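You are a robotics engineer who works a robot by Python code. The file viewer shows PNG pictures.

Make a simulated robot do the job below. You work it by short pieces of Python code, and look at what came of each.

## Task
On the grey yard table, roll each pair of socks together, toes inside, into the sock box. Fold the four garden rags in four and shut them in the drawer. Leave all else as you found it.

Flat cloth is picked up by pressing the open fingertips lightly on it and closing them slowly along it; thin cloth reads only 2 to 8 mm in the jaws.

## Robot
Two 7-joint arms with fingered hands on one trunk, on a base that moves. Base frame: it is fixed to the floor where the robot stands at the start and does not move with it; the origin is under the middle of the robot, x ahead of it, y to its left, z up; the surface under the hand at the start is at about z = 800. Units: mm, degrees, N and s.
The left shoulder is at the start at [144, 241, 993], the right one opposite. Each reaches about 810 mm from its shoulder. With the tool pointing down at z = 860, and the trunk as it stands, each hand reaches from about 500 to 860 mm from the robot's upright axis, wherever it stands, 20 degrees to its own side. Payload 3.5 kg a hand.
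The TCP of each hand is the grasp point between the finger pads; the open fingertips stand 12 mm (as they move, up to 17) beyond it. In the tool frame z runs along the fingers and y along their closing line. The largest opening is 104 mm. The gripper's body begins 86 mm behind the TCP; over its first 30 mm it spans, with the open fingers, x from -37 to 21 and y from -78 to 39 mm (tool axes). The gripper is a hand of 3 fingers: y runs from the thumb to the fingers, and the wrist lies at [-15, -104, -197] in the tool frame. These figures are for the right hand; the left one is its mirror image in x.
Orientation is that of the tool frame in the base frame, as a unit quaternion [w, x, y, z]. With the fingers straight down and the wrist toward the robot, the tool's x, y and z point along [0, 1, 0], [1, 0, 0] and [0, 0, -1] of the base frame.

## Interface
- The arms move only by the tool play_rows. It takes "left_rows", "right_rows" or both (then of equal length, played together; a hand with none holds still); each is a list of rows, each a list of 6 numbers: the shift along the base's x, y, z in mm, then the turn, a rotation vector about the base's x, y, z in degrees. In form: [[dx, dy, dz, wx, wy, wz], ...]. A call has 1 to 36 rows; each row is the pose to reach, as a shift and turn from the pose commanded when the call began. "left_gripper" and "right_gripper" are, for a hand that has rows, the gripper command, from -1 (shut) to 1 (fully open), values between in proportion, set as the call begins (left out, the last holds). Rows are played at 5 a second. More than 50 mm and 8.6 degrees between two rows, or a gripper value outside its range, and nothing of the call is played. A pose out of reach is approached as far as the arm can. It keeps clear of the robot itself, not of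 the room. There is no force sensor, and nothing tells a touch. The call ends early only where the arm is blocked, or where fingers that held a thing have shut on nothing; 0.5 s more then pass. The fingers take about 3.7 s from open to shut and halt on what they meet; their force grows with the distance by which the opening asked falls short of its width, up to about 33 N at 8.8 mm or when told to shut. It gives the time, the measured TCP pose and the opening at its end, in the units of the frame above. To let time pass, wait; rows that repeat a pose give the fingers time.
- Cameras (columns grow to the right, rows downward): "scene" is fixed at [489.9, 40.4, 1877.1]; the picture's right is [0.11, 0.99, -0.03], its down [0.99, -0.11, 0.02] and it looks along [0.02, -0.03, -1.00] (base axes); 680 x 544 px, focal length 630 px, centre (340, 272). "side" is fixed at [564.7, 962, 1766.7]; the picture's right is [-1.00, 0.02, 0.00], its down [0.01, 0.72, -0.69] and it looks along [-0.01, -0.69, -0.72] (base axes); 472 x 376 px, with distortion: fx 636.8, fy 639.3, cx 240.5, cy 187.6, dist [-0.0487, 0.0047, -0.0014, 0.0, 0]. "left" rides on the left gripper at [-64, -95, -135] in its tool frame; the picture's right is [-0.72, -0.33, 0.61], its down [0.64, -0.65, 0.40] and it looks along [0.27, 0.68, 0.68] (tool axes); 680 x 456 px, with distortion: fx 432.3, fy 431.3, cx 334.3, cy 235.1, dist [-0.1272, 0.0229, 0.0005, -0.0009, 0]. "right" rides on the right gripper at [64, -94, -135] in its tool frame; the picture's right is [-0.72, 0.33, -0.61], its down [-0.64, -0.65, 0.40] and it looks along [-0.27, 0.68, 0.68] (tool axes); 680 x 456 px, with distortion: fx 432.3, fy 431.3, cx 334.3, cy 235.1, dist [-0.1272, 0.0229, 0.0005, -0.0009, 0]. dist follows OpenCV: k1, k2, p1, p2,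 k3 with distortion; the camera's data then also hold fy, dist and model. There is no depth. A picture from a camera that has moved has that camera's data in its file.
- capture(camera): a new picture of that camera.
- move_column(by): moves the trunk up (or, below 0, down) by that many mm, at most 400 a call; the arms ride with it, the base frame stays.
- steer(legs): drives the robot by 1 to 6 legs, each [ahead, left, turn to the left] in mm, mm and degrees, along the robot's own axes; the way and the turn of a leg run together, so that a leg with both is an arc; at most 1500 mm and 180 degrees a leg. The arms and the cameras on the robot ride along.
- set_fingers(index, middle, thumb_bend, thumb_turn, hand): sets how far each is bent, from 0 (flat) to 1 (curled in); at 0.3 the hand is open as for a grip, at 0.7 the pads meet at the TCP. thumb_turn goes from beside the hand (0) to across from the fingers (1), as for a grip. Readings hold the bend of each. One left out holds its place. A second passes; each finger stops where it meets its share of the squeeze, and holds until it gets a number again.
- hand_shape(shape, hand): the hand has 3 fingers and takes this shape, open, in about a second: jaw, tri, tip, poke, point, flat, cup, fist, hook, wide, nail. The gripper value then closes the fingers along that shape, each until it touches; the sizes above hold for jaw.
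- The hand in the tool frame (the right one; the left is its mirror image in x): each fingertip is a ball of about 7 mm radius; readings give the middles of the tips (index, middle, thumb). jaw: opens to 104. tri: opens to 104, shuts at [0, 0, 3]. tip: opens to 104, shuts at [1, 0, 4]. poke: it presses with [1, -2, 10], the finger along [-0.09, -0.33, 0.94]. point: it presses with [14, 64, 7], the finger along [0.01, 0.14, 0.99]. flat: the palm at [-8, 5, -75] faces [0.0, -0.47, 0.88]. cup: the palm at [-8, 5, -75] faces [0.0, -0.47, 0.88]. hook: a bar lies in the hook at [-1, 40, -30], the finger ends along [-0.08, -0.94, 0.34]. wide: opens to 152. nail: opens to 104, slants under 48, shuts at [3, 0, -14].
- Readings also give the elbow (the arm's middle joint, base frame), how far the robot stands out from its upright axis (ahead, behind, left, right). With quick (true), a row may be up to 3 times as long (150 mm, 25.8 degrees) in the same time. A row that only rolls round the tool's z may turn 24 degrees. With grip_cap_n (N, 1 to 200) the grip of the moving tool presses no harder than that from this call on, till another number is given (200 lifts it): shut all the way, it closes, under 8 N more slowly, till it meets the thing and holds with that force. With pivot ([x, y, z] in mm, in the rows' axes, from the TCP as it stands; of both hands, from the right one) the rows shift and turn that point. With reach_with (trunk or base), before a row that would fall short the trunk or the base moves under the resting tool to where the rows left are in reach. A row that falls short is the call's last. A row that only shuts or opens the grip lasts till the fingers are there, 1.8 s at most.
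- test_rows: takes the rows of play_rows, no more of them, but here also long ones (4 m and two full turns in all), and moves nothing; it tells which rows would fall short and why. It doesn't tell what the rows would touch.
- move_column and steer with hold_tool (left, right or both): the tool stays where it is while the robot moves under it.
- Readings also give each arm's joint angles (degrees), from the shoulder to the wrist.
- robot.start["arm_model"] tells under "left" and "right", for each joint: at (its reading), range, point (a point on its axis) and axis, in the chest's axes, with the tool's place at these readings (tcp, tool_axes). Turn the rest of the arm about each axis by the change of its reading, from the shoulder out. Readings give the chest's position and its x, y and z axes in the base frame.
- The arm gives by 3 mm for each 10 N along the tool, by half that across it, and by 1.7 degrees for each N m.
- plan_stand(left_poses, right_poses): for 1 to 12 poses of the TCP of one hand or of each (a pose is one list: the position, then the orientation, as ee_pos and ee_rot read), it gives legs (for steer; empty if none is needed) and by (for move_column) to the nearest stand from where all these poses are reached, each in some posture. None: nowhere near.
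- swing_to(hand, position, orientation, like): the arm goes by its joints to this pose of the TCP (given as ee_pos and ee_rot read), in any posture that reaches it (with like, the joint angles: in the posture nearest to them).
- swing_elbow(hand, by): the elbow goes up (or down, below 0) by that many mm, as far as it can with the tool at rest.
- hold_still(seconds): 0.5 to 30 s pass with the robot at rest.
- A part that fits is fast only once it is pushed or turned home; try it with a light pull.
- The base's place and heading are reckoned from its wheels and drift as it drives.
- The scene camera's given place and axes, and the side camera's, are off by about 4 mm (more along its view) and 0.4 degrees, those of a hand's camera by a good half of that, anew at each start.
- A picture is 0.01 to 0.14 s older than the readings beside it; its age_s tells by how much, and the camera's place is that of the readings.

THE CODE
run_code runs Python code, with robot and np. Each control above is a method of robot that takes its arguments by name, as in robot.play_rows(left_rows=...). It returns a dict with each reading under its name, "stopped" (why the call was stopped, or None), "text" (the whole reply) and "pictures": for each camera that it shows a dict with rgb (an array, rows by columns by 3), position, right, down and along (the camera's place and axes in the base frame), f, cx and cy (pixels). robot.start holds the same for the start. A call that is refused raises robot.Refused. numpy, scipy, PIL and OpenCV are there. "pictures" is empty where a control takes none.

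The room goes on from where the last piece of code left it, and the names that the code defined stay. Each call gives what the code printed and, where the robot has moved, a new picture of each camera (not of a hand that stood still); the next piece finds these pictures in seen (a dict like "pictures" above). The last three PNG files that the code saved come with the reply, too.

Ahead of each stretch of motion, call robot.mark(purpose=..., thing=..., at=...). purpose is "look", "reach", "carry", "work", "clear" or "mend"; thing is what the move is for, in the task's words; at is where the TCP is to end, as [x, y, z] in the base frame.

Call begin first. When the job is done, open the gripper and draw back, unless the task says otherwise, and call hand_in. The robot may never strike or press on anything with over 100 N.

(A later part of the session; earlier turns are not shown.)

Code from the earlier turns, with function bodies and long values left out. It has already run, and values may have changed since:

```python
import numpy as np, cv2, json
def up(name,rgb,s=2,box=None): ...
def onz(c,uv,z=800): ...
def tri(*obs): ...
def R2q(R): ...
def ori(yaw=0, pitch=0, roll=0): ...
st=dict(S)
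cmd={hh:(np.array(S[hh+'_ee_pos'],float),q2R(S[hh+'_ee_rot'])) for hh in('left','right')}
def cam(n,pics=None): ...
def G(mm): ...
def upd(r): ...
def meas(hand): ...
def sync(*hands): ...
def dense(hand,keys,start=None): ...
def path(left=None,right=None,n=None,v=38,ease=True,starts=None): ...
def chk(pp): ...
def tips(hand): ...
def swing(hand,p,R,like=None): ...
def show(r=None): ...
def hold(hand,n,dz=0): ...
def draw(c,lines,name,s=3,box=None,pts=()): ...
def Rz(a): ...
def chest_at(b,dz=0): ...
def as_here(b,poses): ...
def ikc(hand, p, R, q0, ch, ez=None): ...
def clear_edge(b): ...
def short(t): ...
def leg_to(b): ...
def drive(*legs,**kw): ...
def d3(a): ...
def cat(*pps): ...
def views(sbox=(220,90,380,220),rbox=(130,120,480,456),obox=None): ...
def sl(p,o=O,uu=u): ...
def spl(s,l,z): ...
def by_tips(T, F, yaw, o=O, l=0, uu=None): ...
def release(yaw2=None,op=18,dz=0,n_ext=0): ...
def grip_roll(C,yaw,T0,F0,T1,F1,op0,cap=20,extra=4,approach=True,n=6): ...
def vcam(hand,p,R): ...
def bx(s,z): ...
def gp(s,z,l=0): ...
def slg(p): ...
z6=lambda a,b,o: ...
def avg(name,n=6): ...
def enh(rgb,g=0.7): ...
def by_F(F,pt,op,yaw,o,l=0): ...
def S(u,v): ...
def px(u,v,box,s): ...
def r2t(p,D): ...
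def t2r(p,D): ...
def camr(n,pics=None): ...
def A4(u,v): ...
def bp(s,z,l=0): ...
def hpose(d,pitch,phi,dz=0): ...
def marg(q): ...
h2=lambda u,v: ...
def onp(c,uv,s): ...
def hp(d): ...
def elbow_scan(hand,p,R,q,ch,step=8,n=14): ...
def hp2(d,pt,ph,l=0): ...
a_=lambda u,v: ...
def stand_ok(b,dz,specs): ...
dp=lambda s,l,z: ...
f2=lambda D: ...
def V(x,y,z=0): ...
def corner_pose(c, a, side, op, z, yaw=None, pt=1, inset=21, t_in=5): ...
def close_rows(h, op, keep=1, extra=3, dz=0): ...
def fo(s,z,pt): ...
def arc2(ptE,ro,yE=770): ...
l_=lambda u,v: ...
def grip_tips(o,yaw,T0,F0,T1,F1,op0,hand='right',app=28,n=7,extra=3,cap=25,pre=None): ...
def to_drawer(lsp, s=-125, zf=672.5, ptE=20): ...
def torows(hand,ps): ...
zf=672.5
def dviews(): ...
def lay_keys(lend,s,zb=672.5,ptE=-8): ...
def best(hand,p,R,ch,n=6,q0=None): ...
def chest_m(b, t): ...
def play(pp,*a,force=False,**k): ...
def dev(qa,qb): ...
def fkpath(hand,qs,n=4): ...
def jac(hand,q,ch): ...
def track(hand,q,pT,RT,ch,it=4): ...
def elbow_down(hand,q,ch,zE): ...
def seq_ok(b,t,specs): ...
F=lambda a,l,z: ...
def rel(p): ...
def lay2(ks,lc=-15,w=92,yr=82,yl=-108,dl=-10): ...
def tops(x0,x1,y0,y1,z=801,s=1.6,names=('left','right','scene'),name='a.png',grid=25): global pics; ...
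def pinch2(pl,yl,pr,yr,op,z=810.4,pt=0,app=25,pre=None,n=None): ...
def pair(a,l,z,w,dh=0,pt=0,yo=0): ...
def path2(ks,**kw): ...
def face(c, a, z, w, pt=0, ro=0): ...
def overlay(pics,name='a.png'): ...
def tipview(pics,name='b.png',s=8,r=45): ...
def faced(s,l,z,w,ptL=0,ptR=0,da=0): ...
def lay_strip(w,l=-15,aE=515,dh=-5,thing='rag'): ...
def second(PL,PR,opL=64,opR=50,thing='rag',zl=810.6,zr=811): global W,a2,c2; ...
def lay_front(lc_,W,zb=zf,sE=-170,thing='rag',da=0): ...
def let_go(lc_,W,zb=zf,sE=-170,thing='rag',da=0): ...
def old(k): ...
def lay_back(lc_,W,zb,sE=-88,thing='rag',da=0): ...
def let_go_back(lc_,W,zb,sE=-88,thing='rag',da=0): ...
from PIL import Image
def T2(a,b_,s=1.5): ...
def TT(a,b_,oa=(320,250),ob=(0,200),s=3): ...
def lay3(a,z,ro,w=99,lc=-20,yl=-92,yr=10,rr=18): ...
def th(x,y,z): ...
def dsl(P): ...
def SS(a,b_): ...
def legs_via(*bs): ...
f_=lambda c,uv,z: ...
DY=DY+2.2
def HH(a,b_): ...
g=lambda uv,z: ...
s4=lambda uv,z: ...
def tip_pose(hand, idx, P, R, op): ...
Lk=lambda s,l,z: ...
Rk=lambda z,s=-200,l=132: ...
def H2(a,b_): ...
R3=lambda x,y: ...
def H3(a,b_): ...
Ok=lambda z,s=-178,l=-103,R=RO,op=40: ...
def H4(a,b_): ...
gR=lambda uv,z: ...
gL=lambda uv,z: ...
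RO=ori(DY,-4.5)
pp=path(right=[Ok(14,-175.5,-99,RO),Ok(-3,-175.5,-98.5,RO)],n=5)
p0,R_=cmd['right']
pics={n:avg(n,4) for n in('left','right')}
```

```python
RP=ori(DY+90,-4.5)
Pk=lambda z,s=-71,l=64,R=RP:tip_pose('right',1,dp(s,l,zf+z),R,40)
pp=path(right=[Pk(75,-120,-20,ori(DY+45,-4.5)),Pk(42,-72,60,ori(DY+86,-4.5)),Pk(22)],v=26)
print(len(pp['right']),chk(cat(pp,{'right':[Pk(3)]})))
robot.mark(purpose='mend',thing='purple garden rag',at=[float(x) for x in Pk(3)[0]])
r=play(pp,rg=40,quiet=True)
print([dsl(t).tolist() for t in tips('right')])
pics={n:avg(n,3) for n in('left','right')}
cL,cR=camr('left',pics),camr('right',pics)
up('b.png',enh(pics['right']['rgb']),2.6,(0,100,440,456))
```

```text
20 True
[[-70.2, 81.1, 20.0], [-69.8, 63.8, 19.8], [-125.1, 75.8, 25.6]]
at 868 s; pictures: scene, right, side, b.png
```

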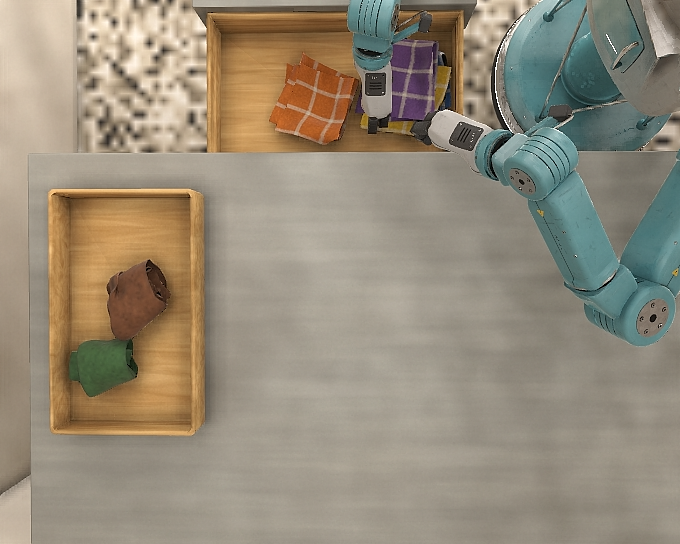

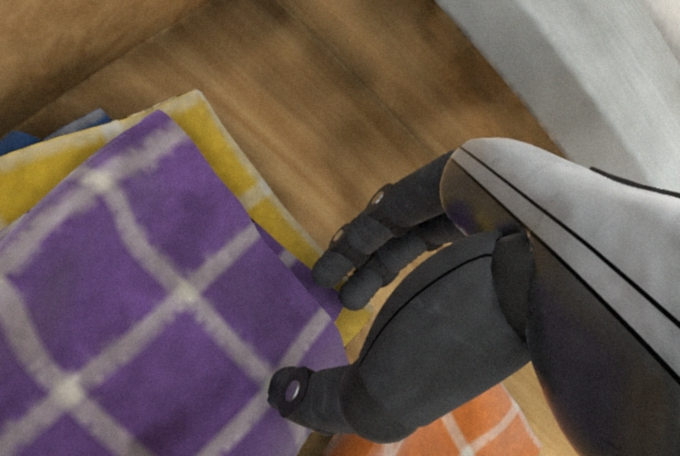

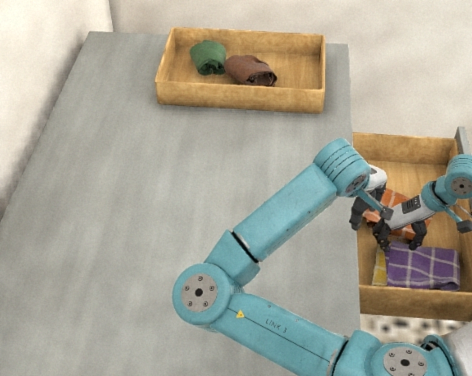

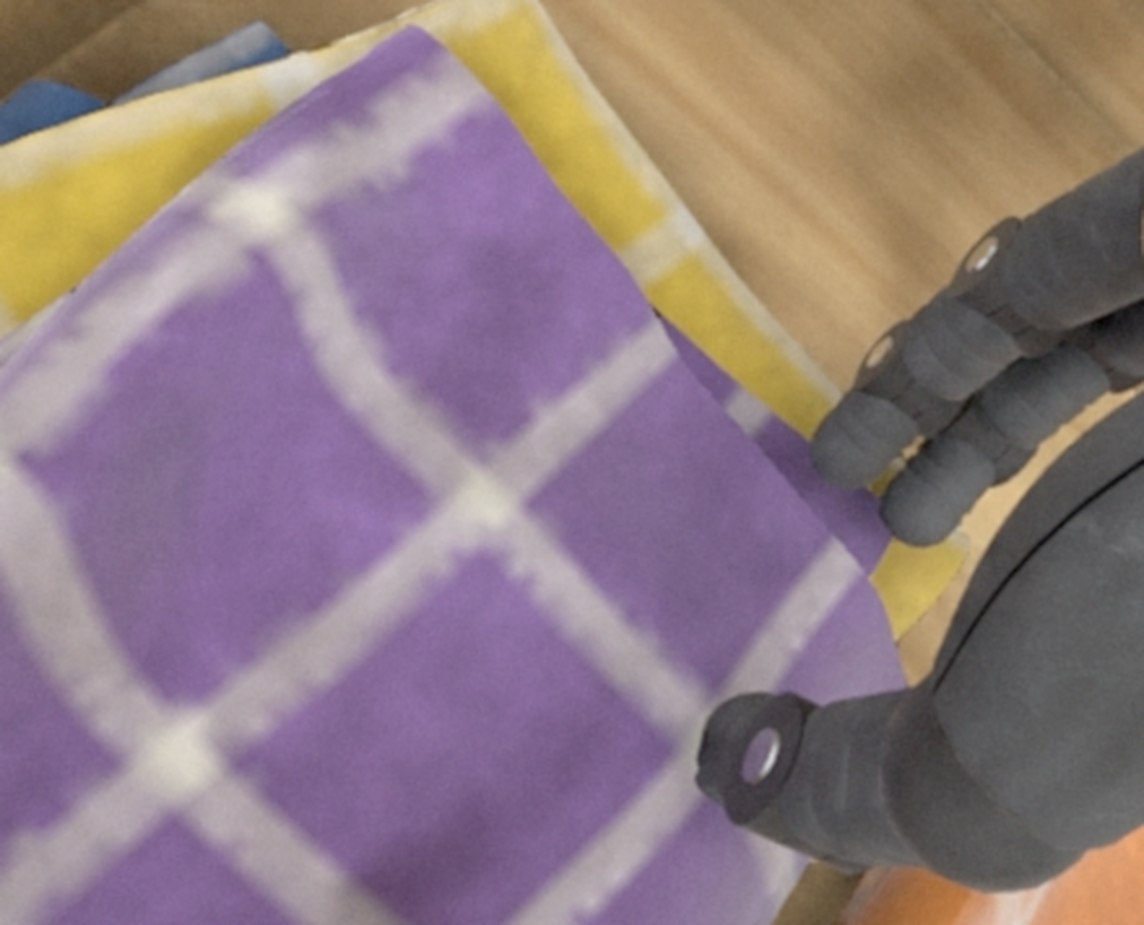

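```python
r=play(path(right=[Pk(4.5,-71.5,65)],n=3),quiet=True)
print((meas('right')[0]-cmd['right'][0]).round(1),[dsl(t).tolist() for t in tips('right')])
p0,R_=cmd['right'];u=d3(DY+90)
rows=[(p0-u*10*min(1,k/4)+V(0,0,-0.25*min(k,4)),R_) for k in range(1,6)]
r=play({'right':rows},rg=23,quiet=True)
print((meas('right')[0]-cmd['right'][0]).round(1),[dsl(t).tolist() for t in tips('right')],st['right_opening'])
up('c.png',enh(avg('right',2)['rgb']),3,(150,170,480,456))
p0,R_=cmd['right']
r=play(path(right=[(p0+V(0,0,28),R_),(p0-u*22+V(0,0,85),R_)],n=5),quiet=True)
pics={n:avg(n,4) for n in('left','right')}
cL,cR=camr('left',pics),camr('right',pics)
up('a.png',enh(pics['left']['rgb']),4,(350,100,660,345));up('b.png',enh(pics['right']['rgb']),2.6,(0,100,440,456))
```

```text
[ 1.7  0.2 -0.4] [[-70.4, 82.2, 3.9], [-70.0, 64.9, 3.7], [-125.2, 76.8, 9.5]]
[ 1.3  0.  -0.7] [[-98.0, 81.8, 6.2], [-94.9, 64.8, 6.1], [-113.7, 76.5, 9.0]] 17.4
at 873 s; pictures: scene, right, side, c.png, a.png, b.png
```

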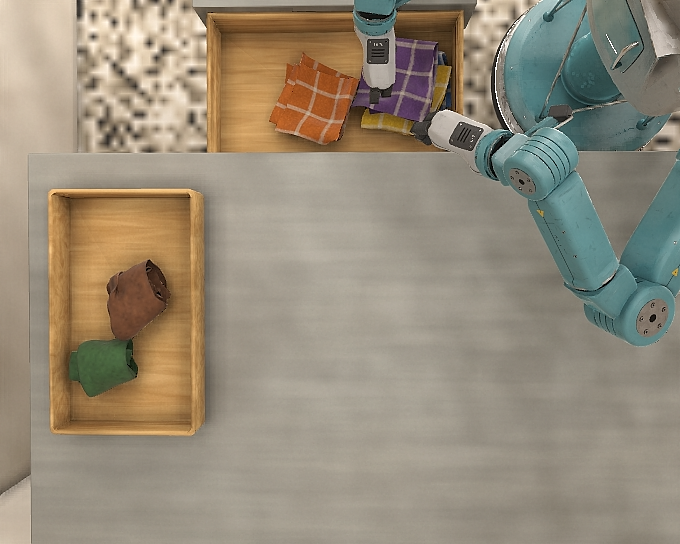

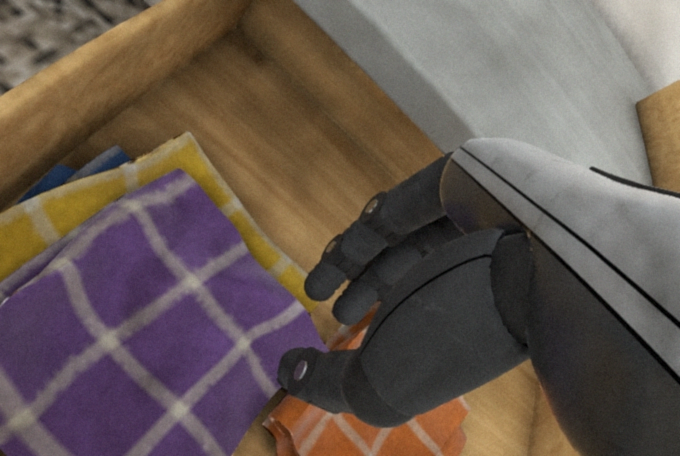

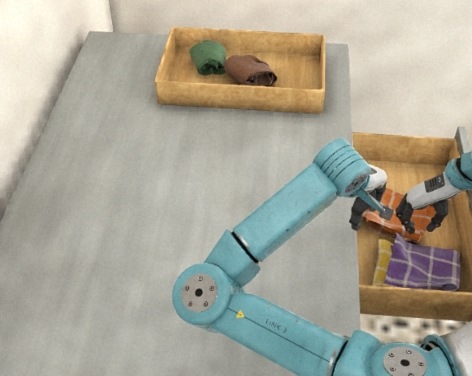

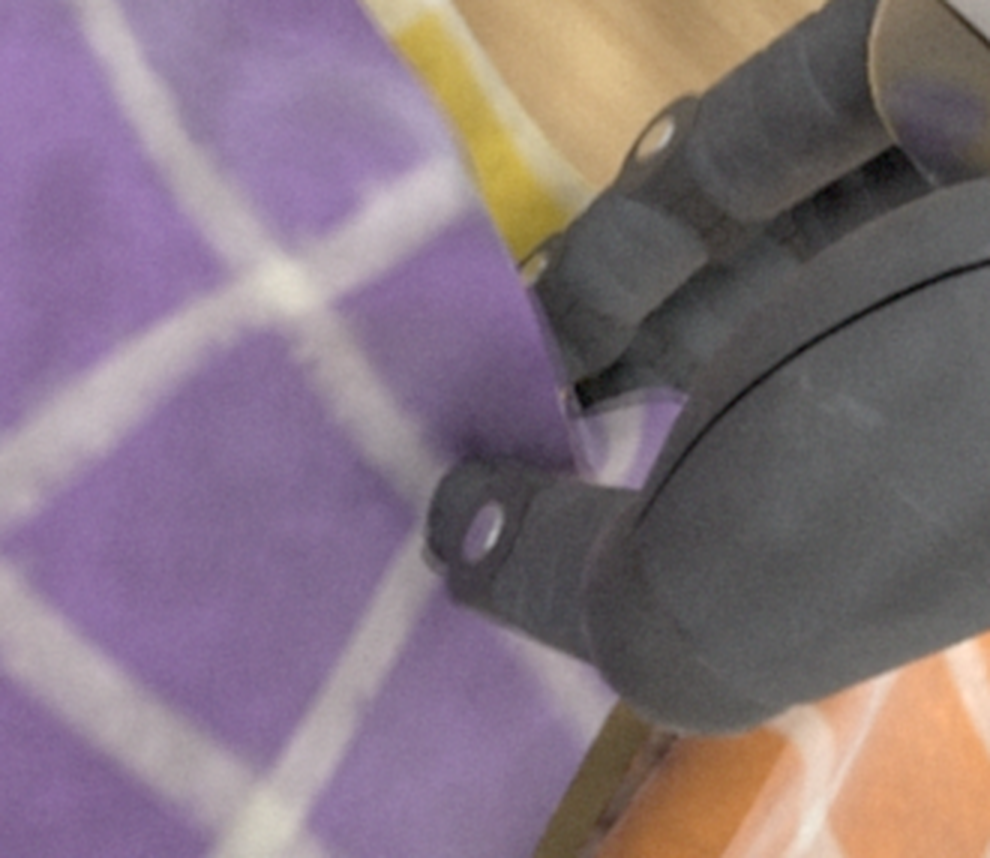

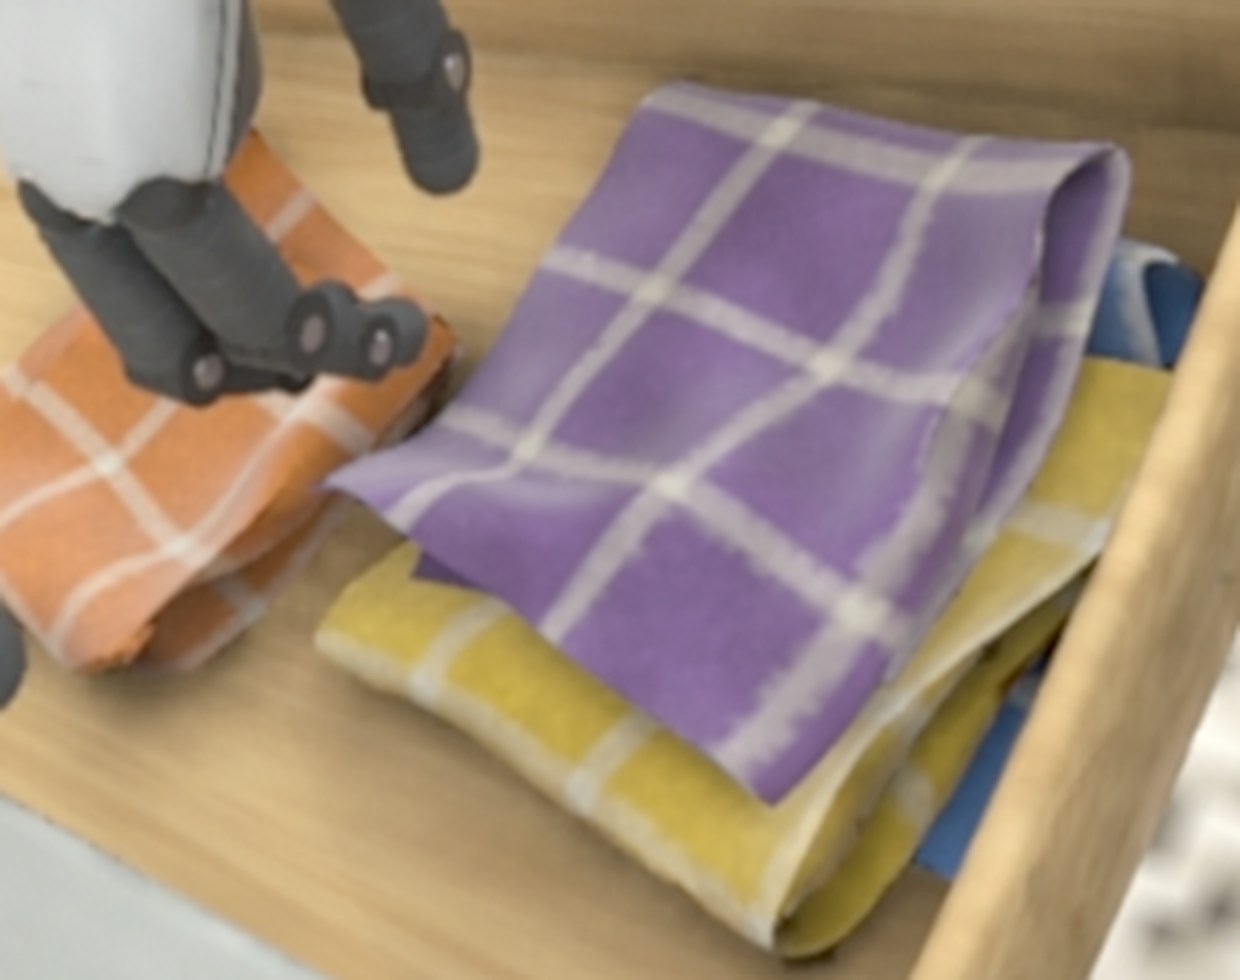

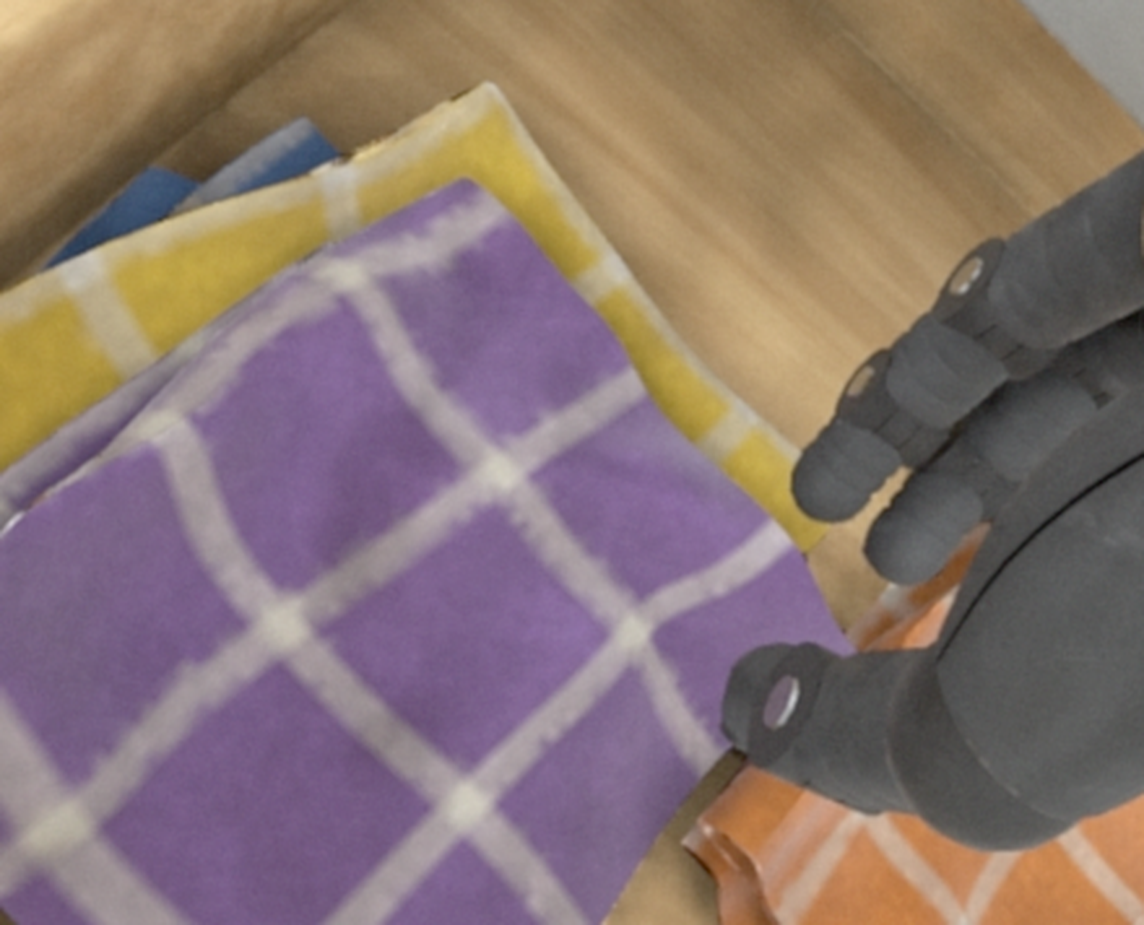

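```python
def H5(a,b_):
    P,e=tri((cL,((a[0]+.5)/4-.5+350,(a[1]+.5)/4-.5+100)),(cR,((b_[0]+.5)/2.6-.5,(b_[1]+.5)/2.6-.5+100)));return dsl(P).tolist(),e[0]
for nm,a,b_ in[('stripe end',(397,520),(785,530)),('x',(527,447),(631,635)),('x',(670,483),(500,470)),('stripe2 end',(550,635),(638,380)),('x',(652,291),(466,805)),('x',(827,365),(286,630)),('near',(772,802),(465,178)),('fold x',(935,180),(57,838)),('ridge',(965,392),(170,422))]: print(nm,H5(a,b_))
ps={n:avg(n,8) for n in('scene','side')};sc=camr('scene',ps);sd=camr('side',ps)
up('a.png',enh(ps['side']['rgb'],.9),9,(362,215,472,305));up('b.png',enh(ps['scene']['rgb'],.9),7,(330,25,470,150))
g5=lambda uv,z:dsl(onz(cL,((uv[0]+.5)/4-.5+350,(uv[1]+.5)/4-.5+100),zf+z)).tolist()
print('B',g5((411,577),2),'A',[g5((325,485),z) for z in(10,20,30,40)])
```

```text
stripe end ([-91.0, 60.7, 26.2], 1.0)
x ([-124.0, 72.1, 6.6], 0.0)
x ([-119.4, 118.2, 23.0], 0.0)
stripe2 end ([-79.6, 105.6, 17.7], 0.4)
x ([-171.8, 82.8, 4.8], 0.0)
x ([-163.5, 130.3, 3.1], 0.1)
near ([-64.3, 163.9, 12.2], 0.2)
fold x ([-212.6, 138.1, 7.2], 1.3)
ridge ([-152.8, 169.5, 27.9], 0.7)
B [-85.0, 56.8, 2.0] A [[-98.3, 26.3, 10.0], [-95.6, 33.8, 20.0], [-92.8, 41.3, 30.0], [-90.1, 48.8, 40.0]]
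at 873 s; pictures: a.png, b.png
```

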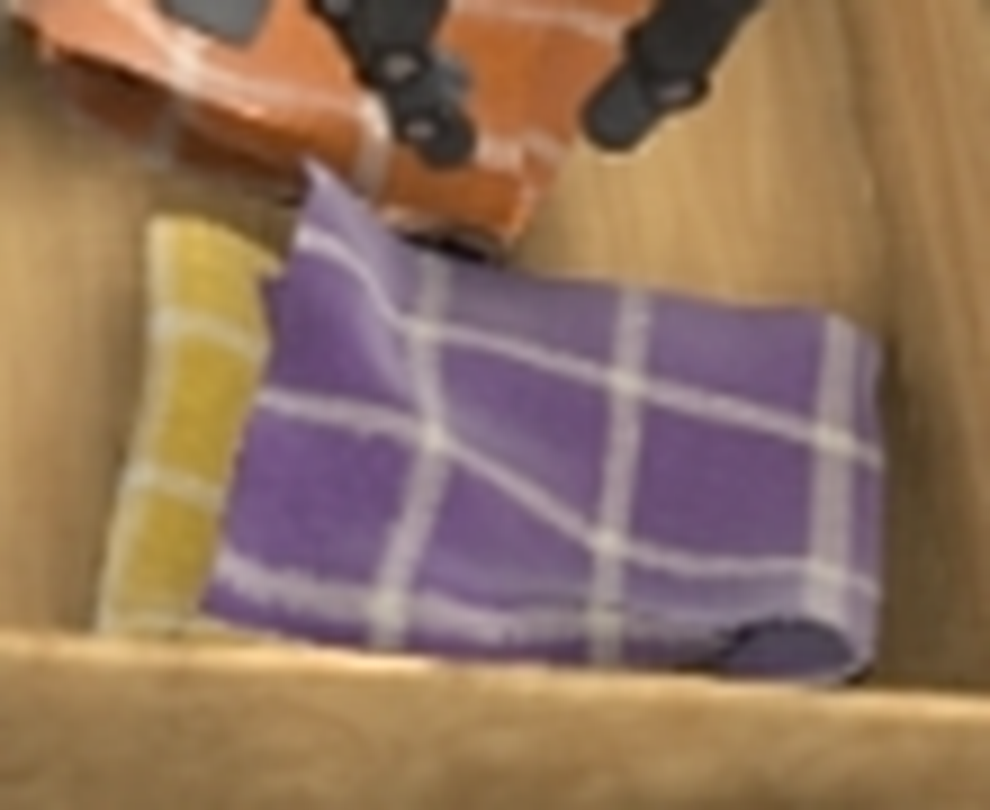

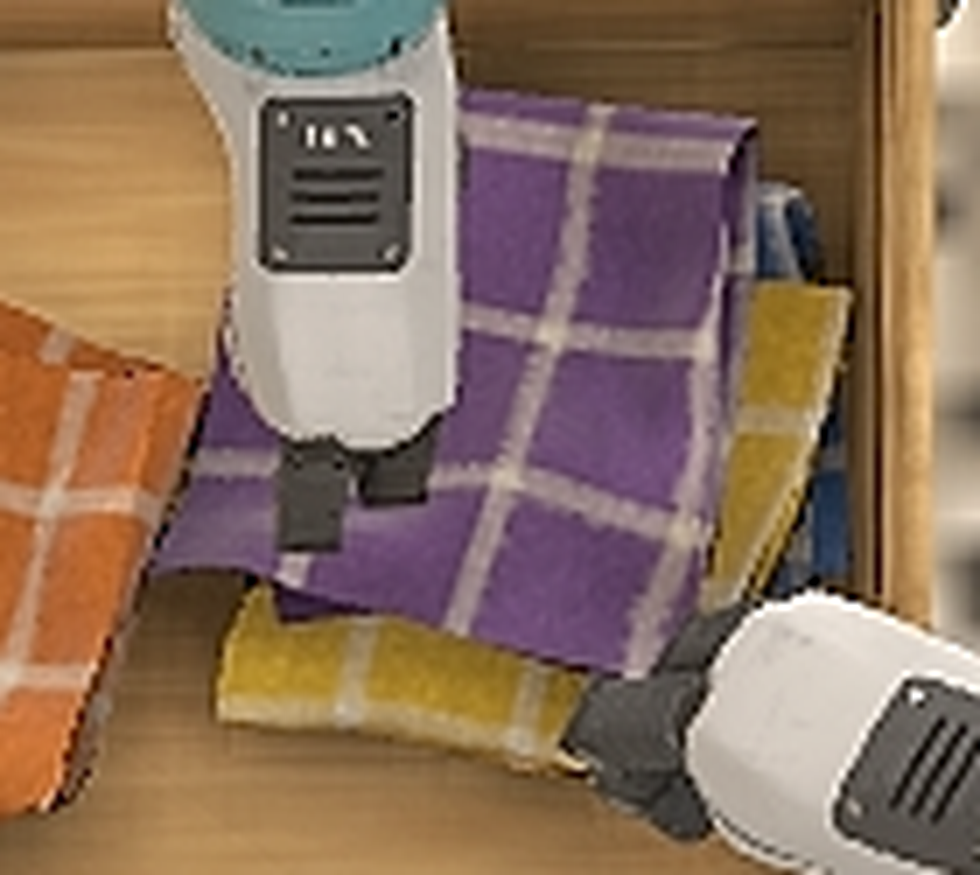

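```python
YP=DY+90-15
Dk=lambda s,z,pt,l=125,yw=YP:(dp(s,l,zf+z),ori(yw,pt))
ks=[Dk(-190,140,8,92,DY+86),Dk(-285,140,30,115,DY+80),Dk(-335,95,46,124),Dk(-322,42,52)]
pp=path(right=ks,v=30)
full=path(right=ks+[Dk(-150,40,52),Dk(0,40,52)],v=30)
print(len(pp['right']),chk(full))
robot.mark(purpose='reach',thing='drawer',at=[float(x) for x in ks[-1][0]])
r=play(pp,rg=0,quiet=True)
print([dsl(t).tolist() for t in tips('right')],st['right_joint angles'])
pics={n:avg(n,3) for n in('left','right')}
cL,cR=camr('left',pics),camr('right',pics)
up('a.png',enh(pics['left']['rgb']),1.8);up('b.png',enh(pics['right']['rgb']),1.8)
```

```text
13 True
[[-313.4, 130.3, 40.6], [-319.4, 112.8, 39.2], [-322.8, 125.7, 34.3]] [2.2, 32.8, 5.1, 116.1, 115.5, -48.7, -80.2]
at 876 s; pictures: scene, right, side, a.png, b.png
```

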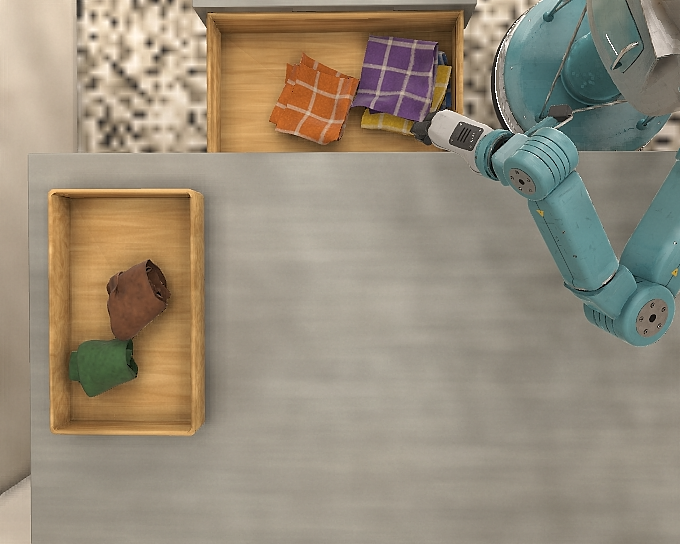

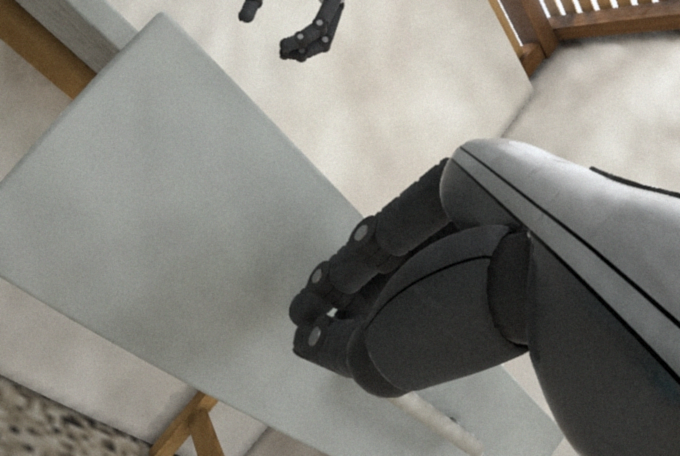

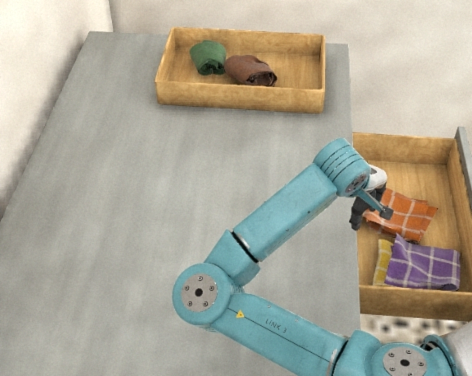

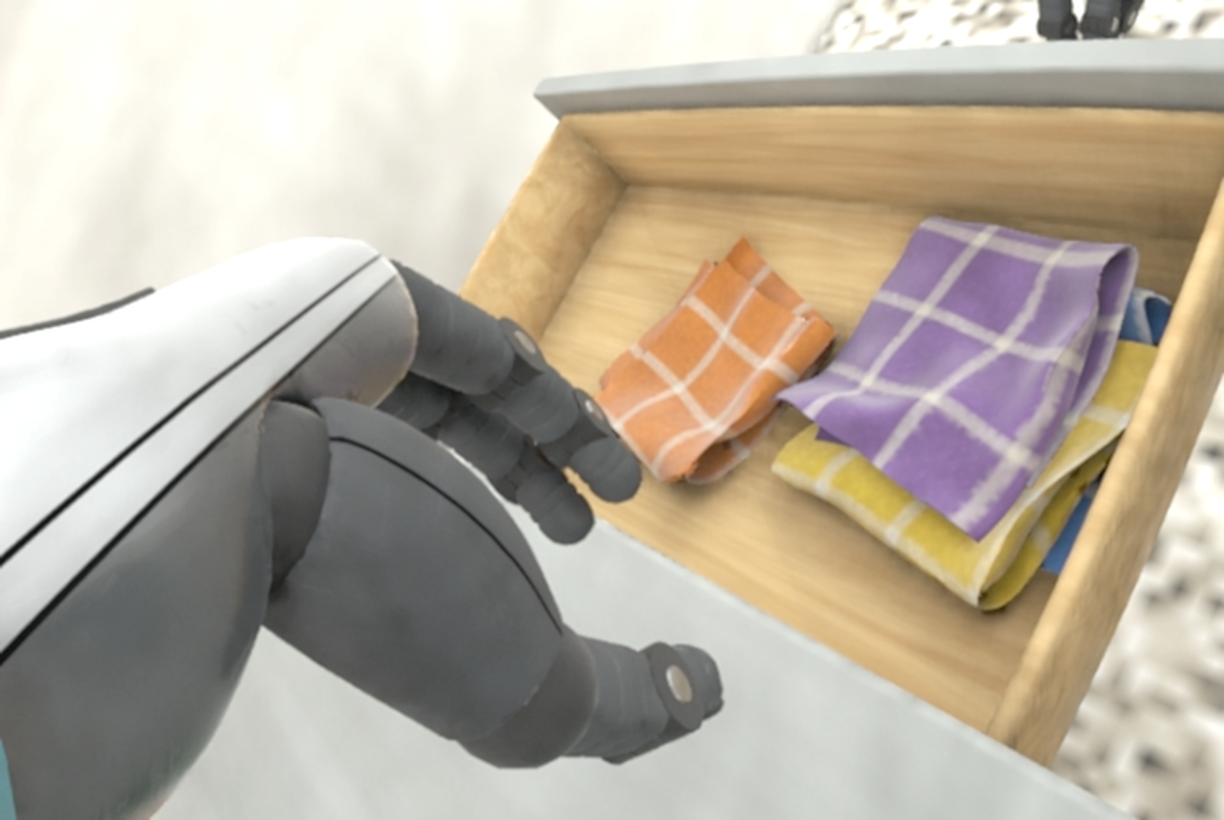

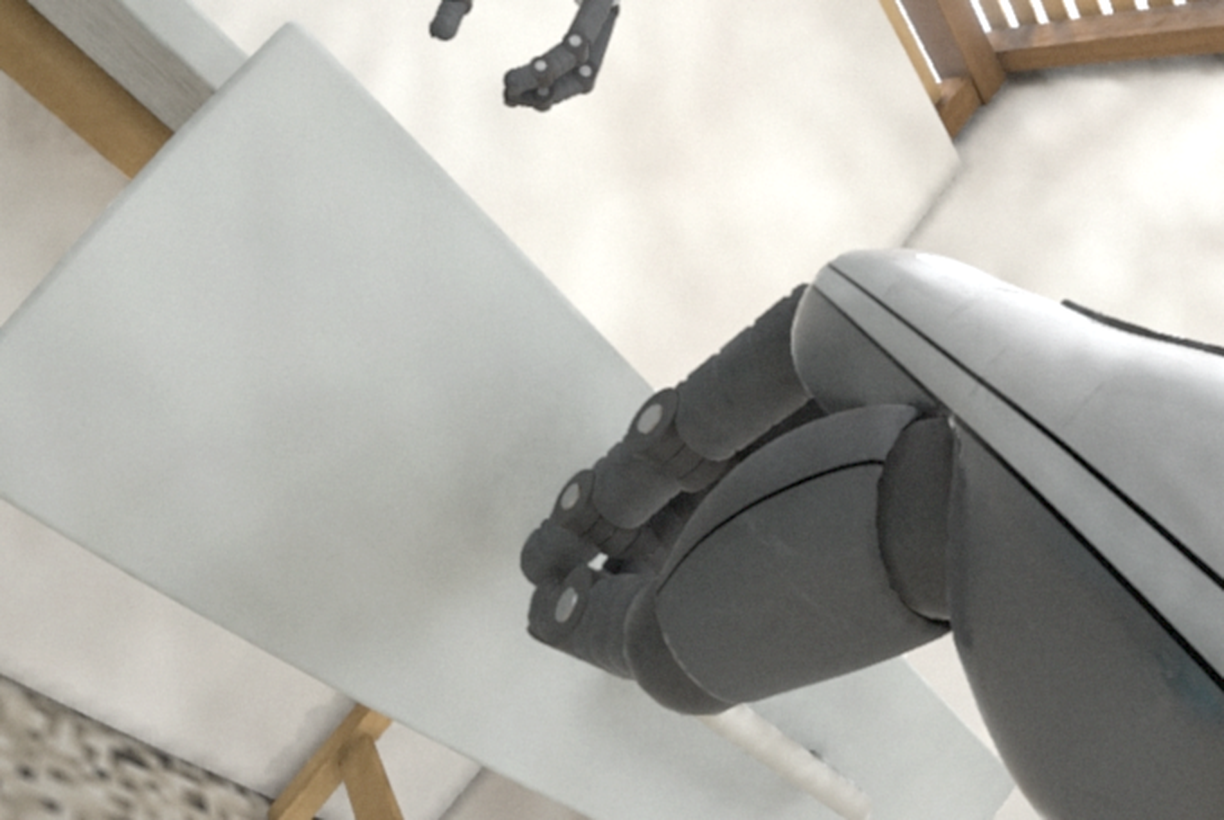

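```python
f8=lambda c,uv,z:dsl(onz(c,((uv[0]+.5)/1.8-.5,(uv[1]+.5)/1.8-.5),z)).tolist()
print('L top outer edge',f8(cL,(1100,41),768),f8(cL,(541,80),768),'R corner',f8(cR,(289,22),768))
print('tri',dsl(tri((cL,(541/1.8,80/1.8)),(cR,(1015/1.8,785/1.8)))[0]))
ks=[Dk(-288,41,52),Dk(-150,40,52),Dk(-28,40,52)]
p1=path(right=[ks[0]],n=2,ease=False);p2=path(right=ks[1:],starts={'right':ks[0]},v=18)
robot.mark(purpose='work',thing='drawer',at=[float(x) for x in Dk(0,40,52)[0]])
r=play(cat(p1,p2),quiet=True)
print((meas('right')[0]-cmd['right'][0]).round(1),[dsl(t).tolist() for t in tips('right')],st['right_joint angles'])
pics={n:avg(n,3) for n in('left','right')}
cL,cR=camr('left',pics),camr('right',pics)
up('b.png',enh(pics['right']['rgb']),1.8)
```

```text
L top outer edge [-269.7, 157.1, 95.5] [-266.6, -256.6, 95.5] R corner [-260.6, 243.1, 95.5]
tri [-268.1 -260.1   92.8]
[ 1.   0.6 -1.7] [[-21.0, 131.1, 37.7], [-25.6, 113.8, 37.3], [-30.4, 125.0, 31.2]] [36.0, 9.9, -40.8, 98.9, 63.6, -21.4, -43.8]
at 880 s; pictures: scene, right, side, b.png
```

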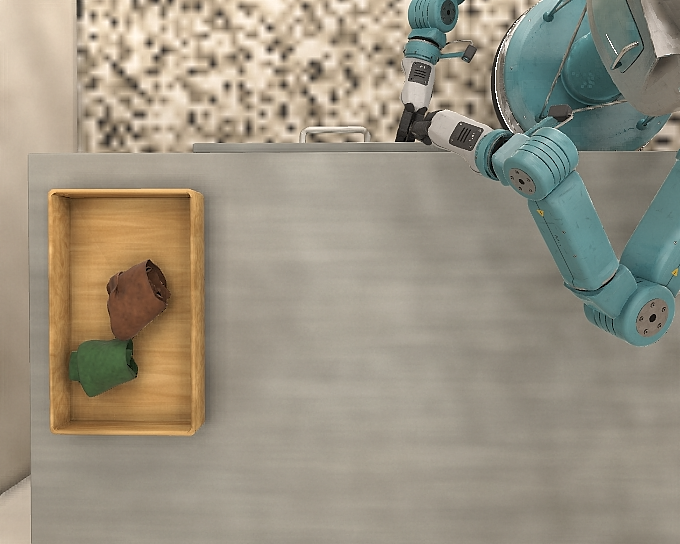

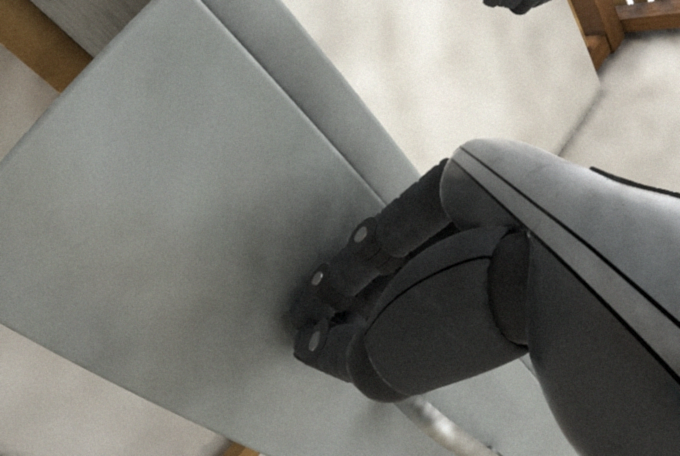

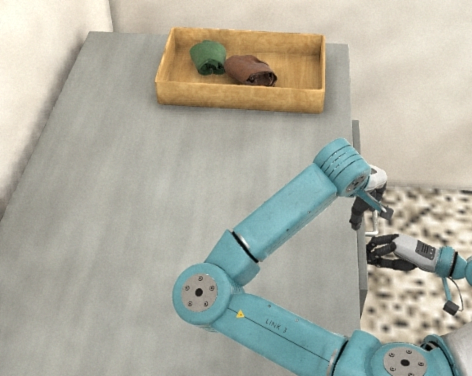

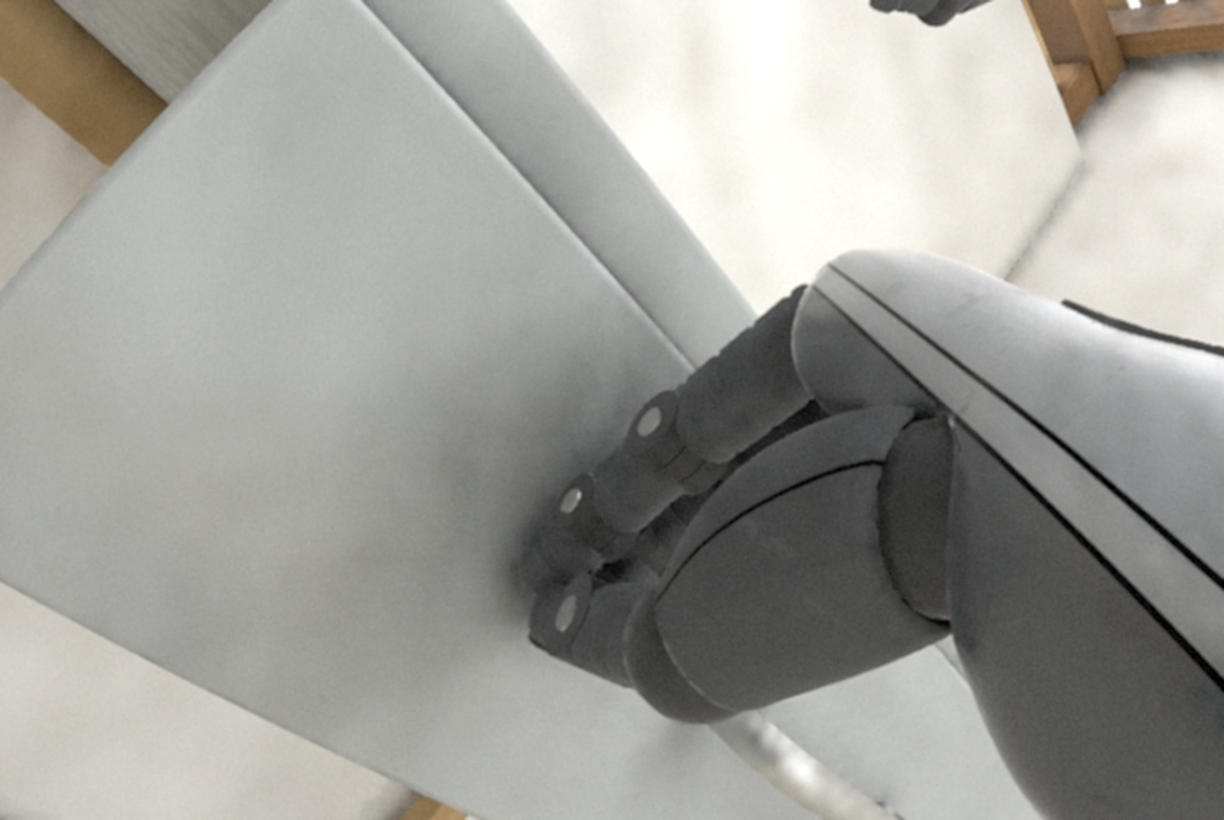

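```python
s0=robot.start['pictures']['scene']['rgb'];s1=avg('scene',4)['rgb']
box=(180,105,420,170)
Image.fromarray(np.vstack([np.array(Image.fromarray(x).crop(box).resize((1200,325),Image.LANCZOS)) for x in(s0,s1)])).save('a.png')
d0=robot.start['pictures']['side']['rgb'];d1=avg('side',4)['rgb'];box=(330,100,410,260)
Image.fromarray(np.hstack([np.array(Image.fromarray(x).crop(box).resize((400,800),Image.LANCZOS)) for x in(d0,d1)])).save('b.png')
```

```text
at 880 s; pictures: a.png, b.png
```

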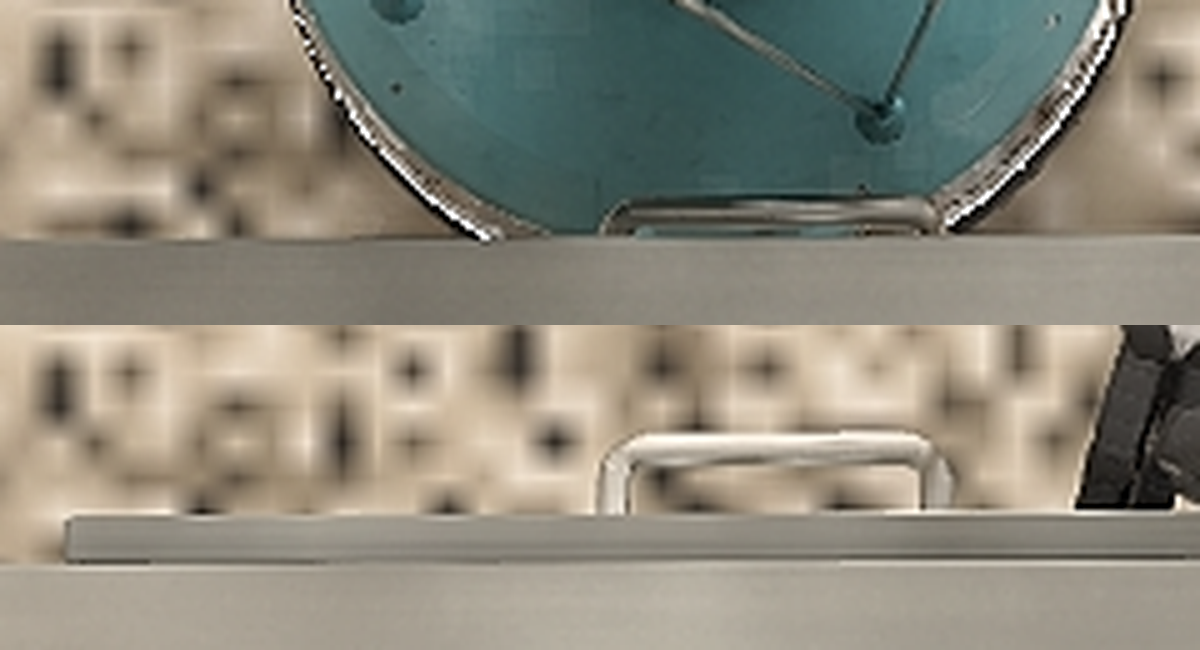

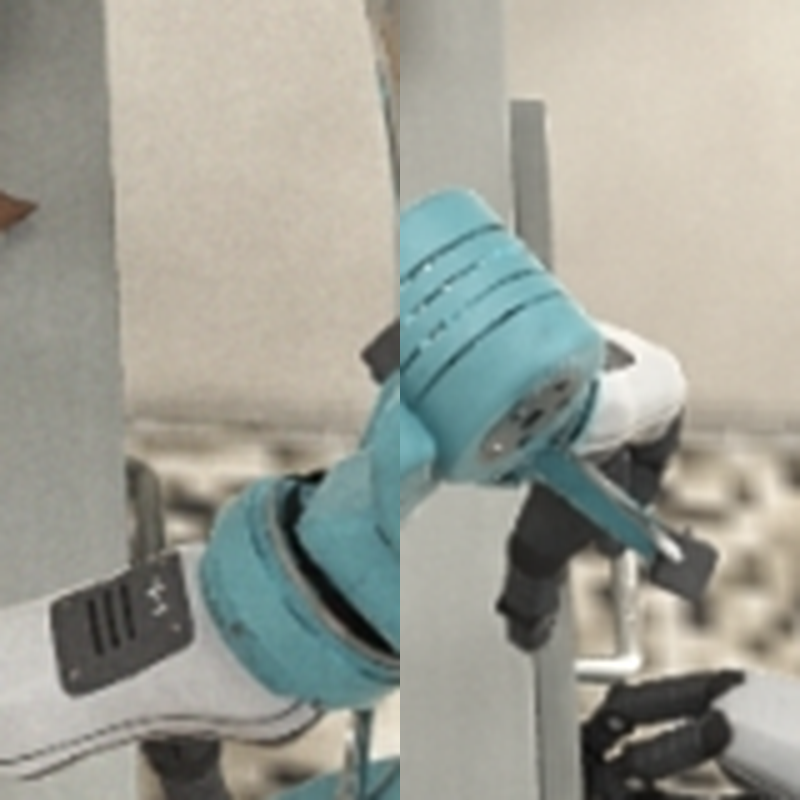

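```python
pp=path(right=[Dk(-10,35,56),Dk(8,32,58)],n=7)
r=play(pp,quiet=True)
print(r['stopped'],(meas('right')[0]-cmd['right'][0]).round(1),[dsl(t).tolist() for t in tips('right')])
s1=avg('scene',4)['rgb'];box=(180,105,420,170)
Image.fromarray(np.vstack([np.array(Image.fromarray(x).crop(box).resize((1200,325),Image.LANCZOS)) for x in(s0,s1)])).save('a.png')
```

```text
None [-1.7 -0.  -0.3] [[10.9, 129.1, 31.3], [7.9, 113.1, 31.1], [5.0, 124.2, 25.3]]
at 882 s; pictures: scene, right, side, a.png
```

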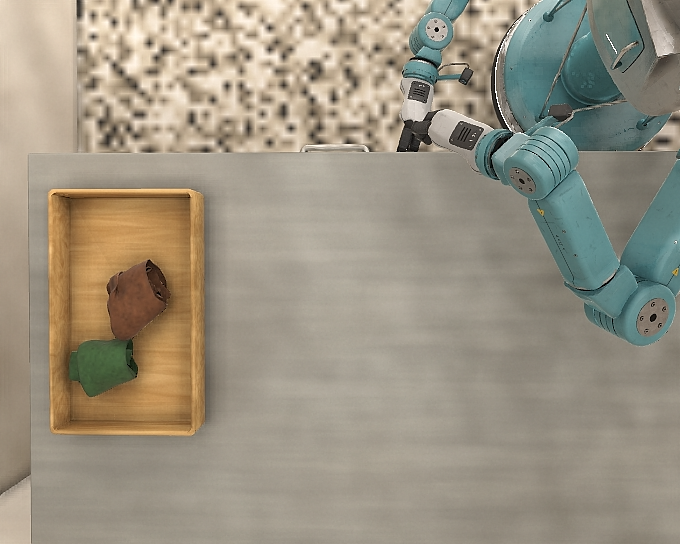

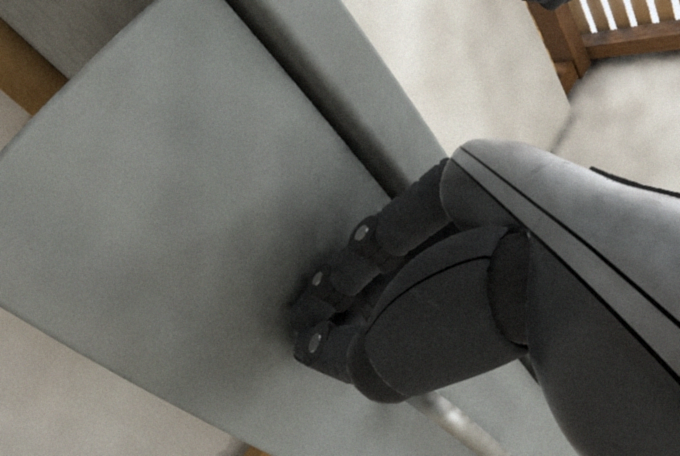

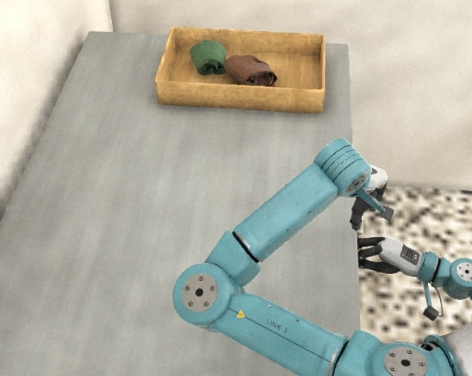

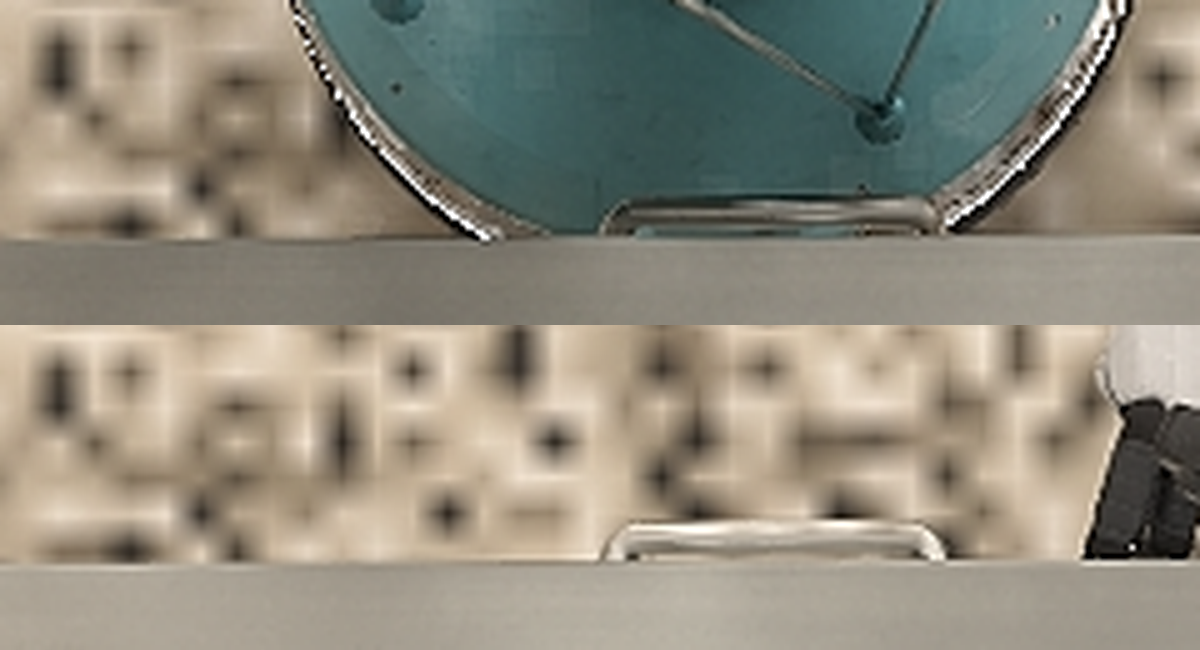

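```python
b=st['robot x, y, heading'];h=b[2]
p1=path(right=[Dk(-40,34,57)],n=3,ease=False);p1['left']=path(left=[(cmd['left'][0]+V(-4,2,14),cmd['left'][1])],n=3,ease=False)['left']
p2=path(left=[(F(520,180,945),ori(h-42,4)),(F(525,200,970),ori(h-38,8))],right=[Dk(-130,70,48),Dk(-235,200,25,125,DY+65)],starts={k:v[-1] for k,v in p1.items()},v=28)
print(chk(cat(p1,p2)))
robot.mark(purpose='clear',thing='drawer',at=[float(x) for x in p2['right'][-1][0]])
r=play(cat(p1,p2),lg=104,rg=104)
s1=avg('scene',4)['rgb'];box=(180,105,420,170)
Image.fromarray(np.vstack([np.array(Image.fromarray(x).crop(box).resize((1200,325),Image.LANCZOS)) for x in(s0,s1)])).save('a.png')
up('b.png',enh(avg('side',8)['rgb'],.9),6,(145,15,335,125));up('c.png',s0,1.3)
```

```text
True
t=885.8 stop=None base=[73.1, 688.3, -75.2] chest=[104.4, 568.7, 1000.9]
 left p=[400.9 231.6 968.9] err=[ 0.3 -0.2 -1.1] aerr=0.2 open=97.2 q=[101, 59, -44, 122, 88, -84, 24] elb=[626.0, 506.0, 987.0]
 right p=[104.7 183.2 870.3] err=[ 0.2  0.3 -2.2] aerr=0.3 open=98.6 q=[53, 32, -18, 141, 56, -83, 13] elb=[-233.0, 295.0, 790.0]
at 892 s; pictures: scene, right, left, side, a.png, b.png, c.png
```

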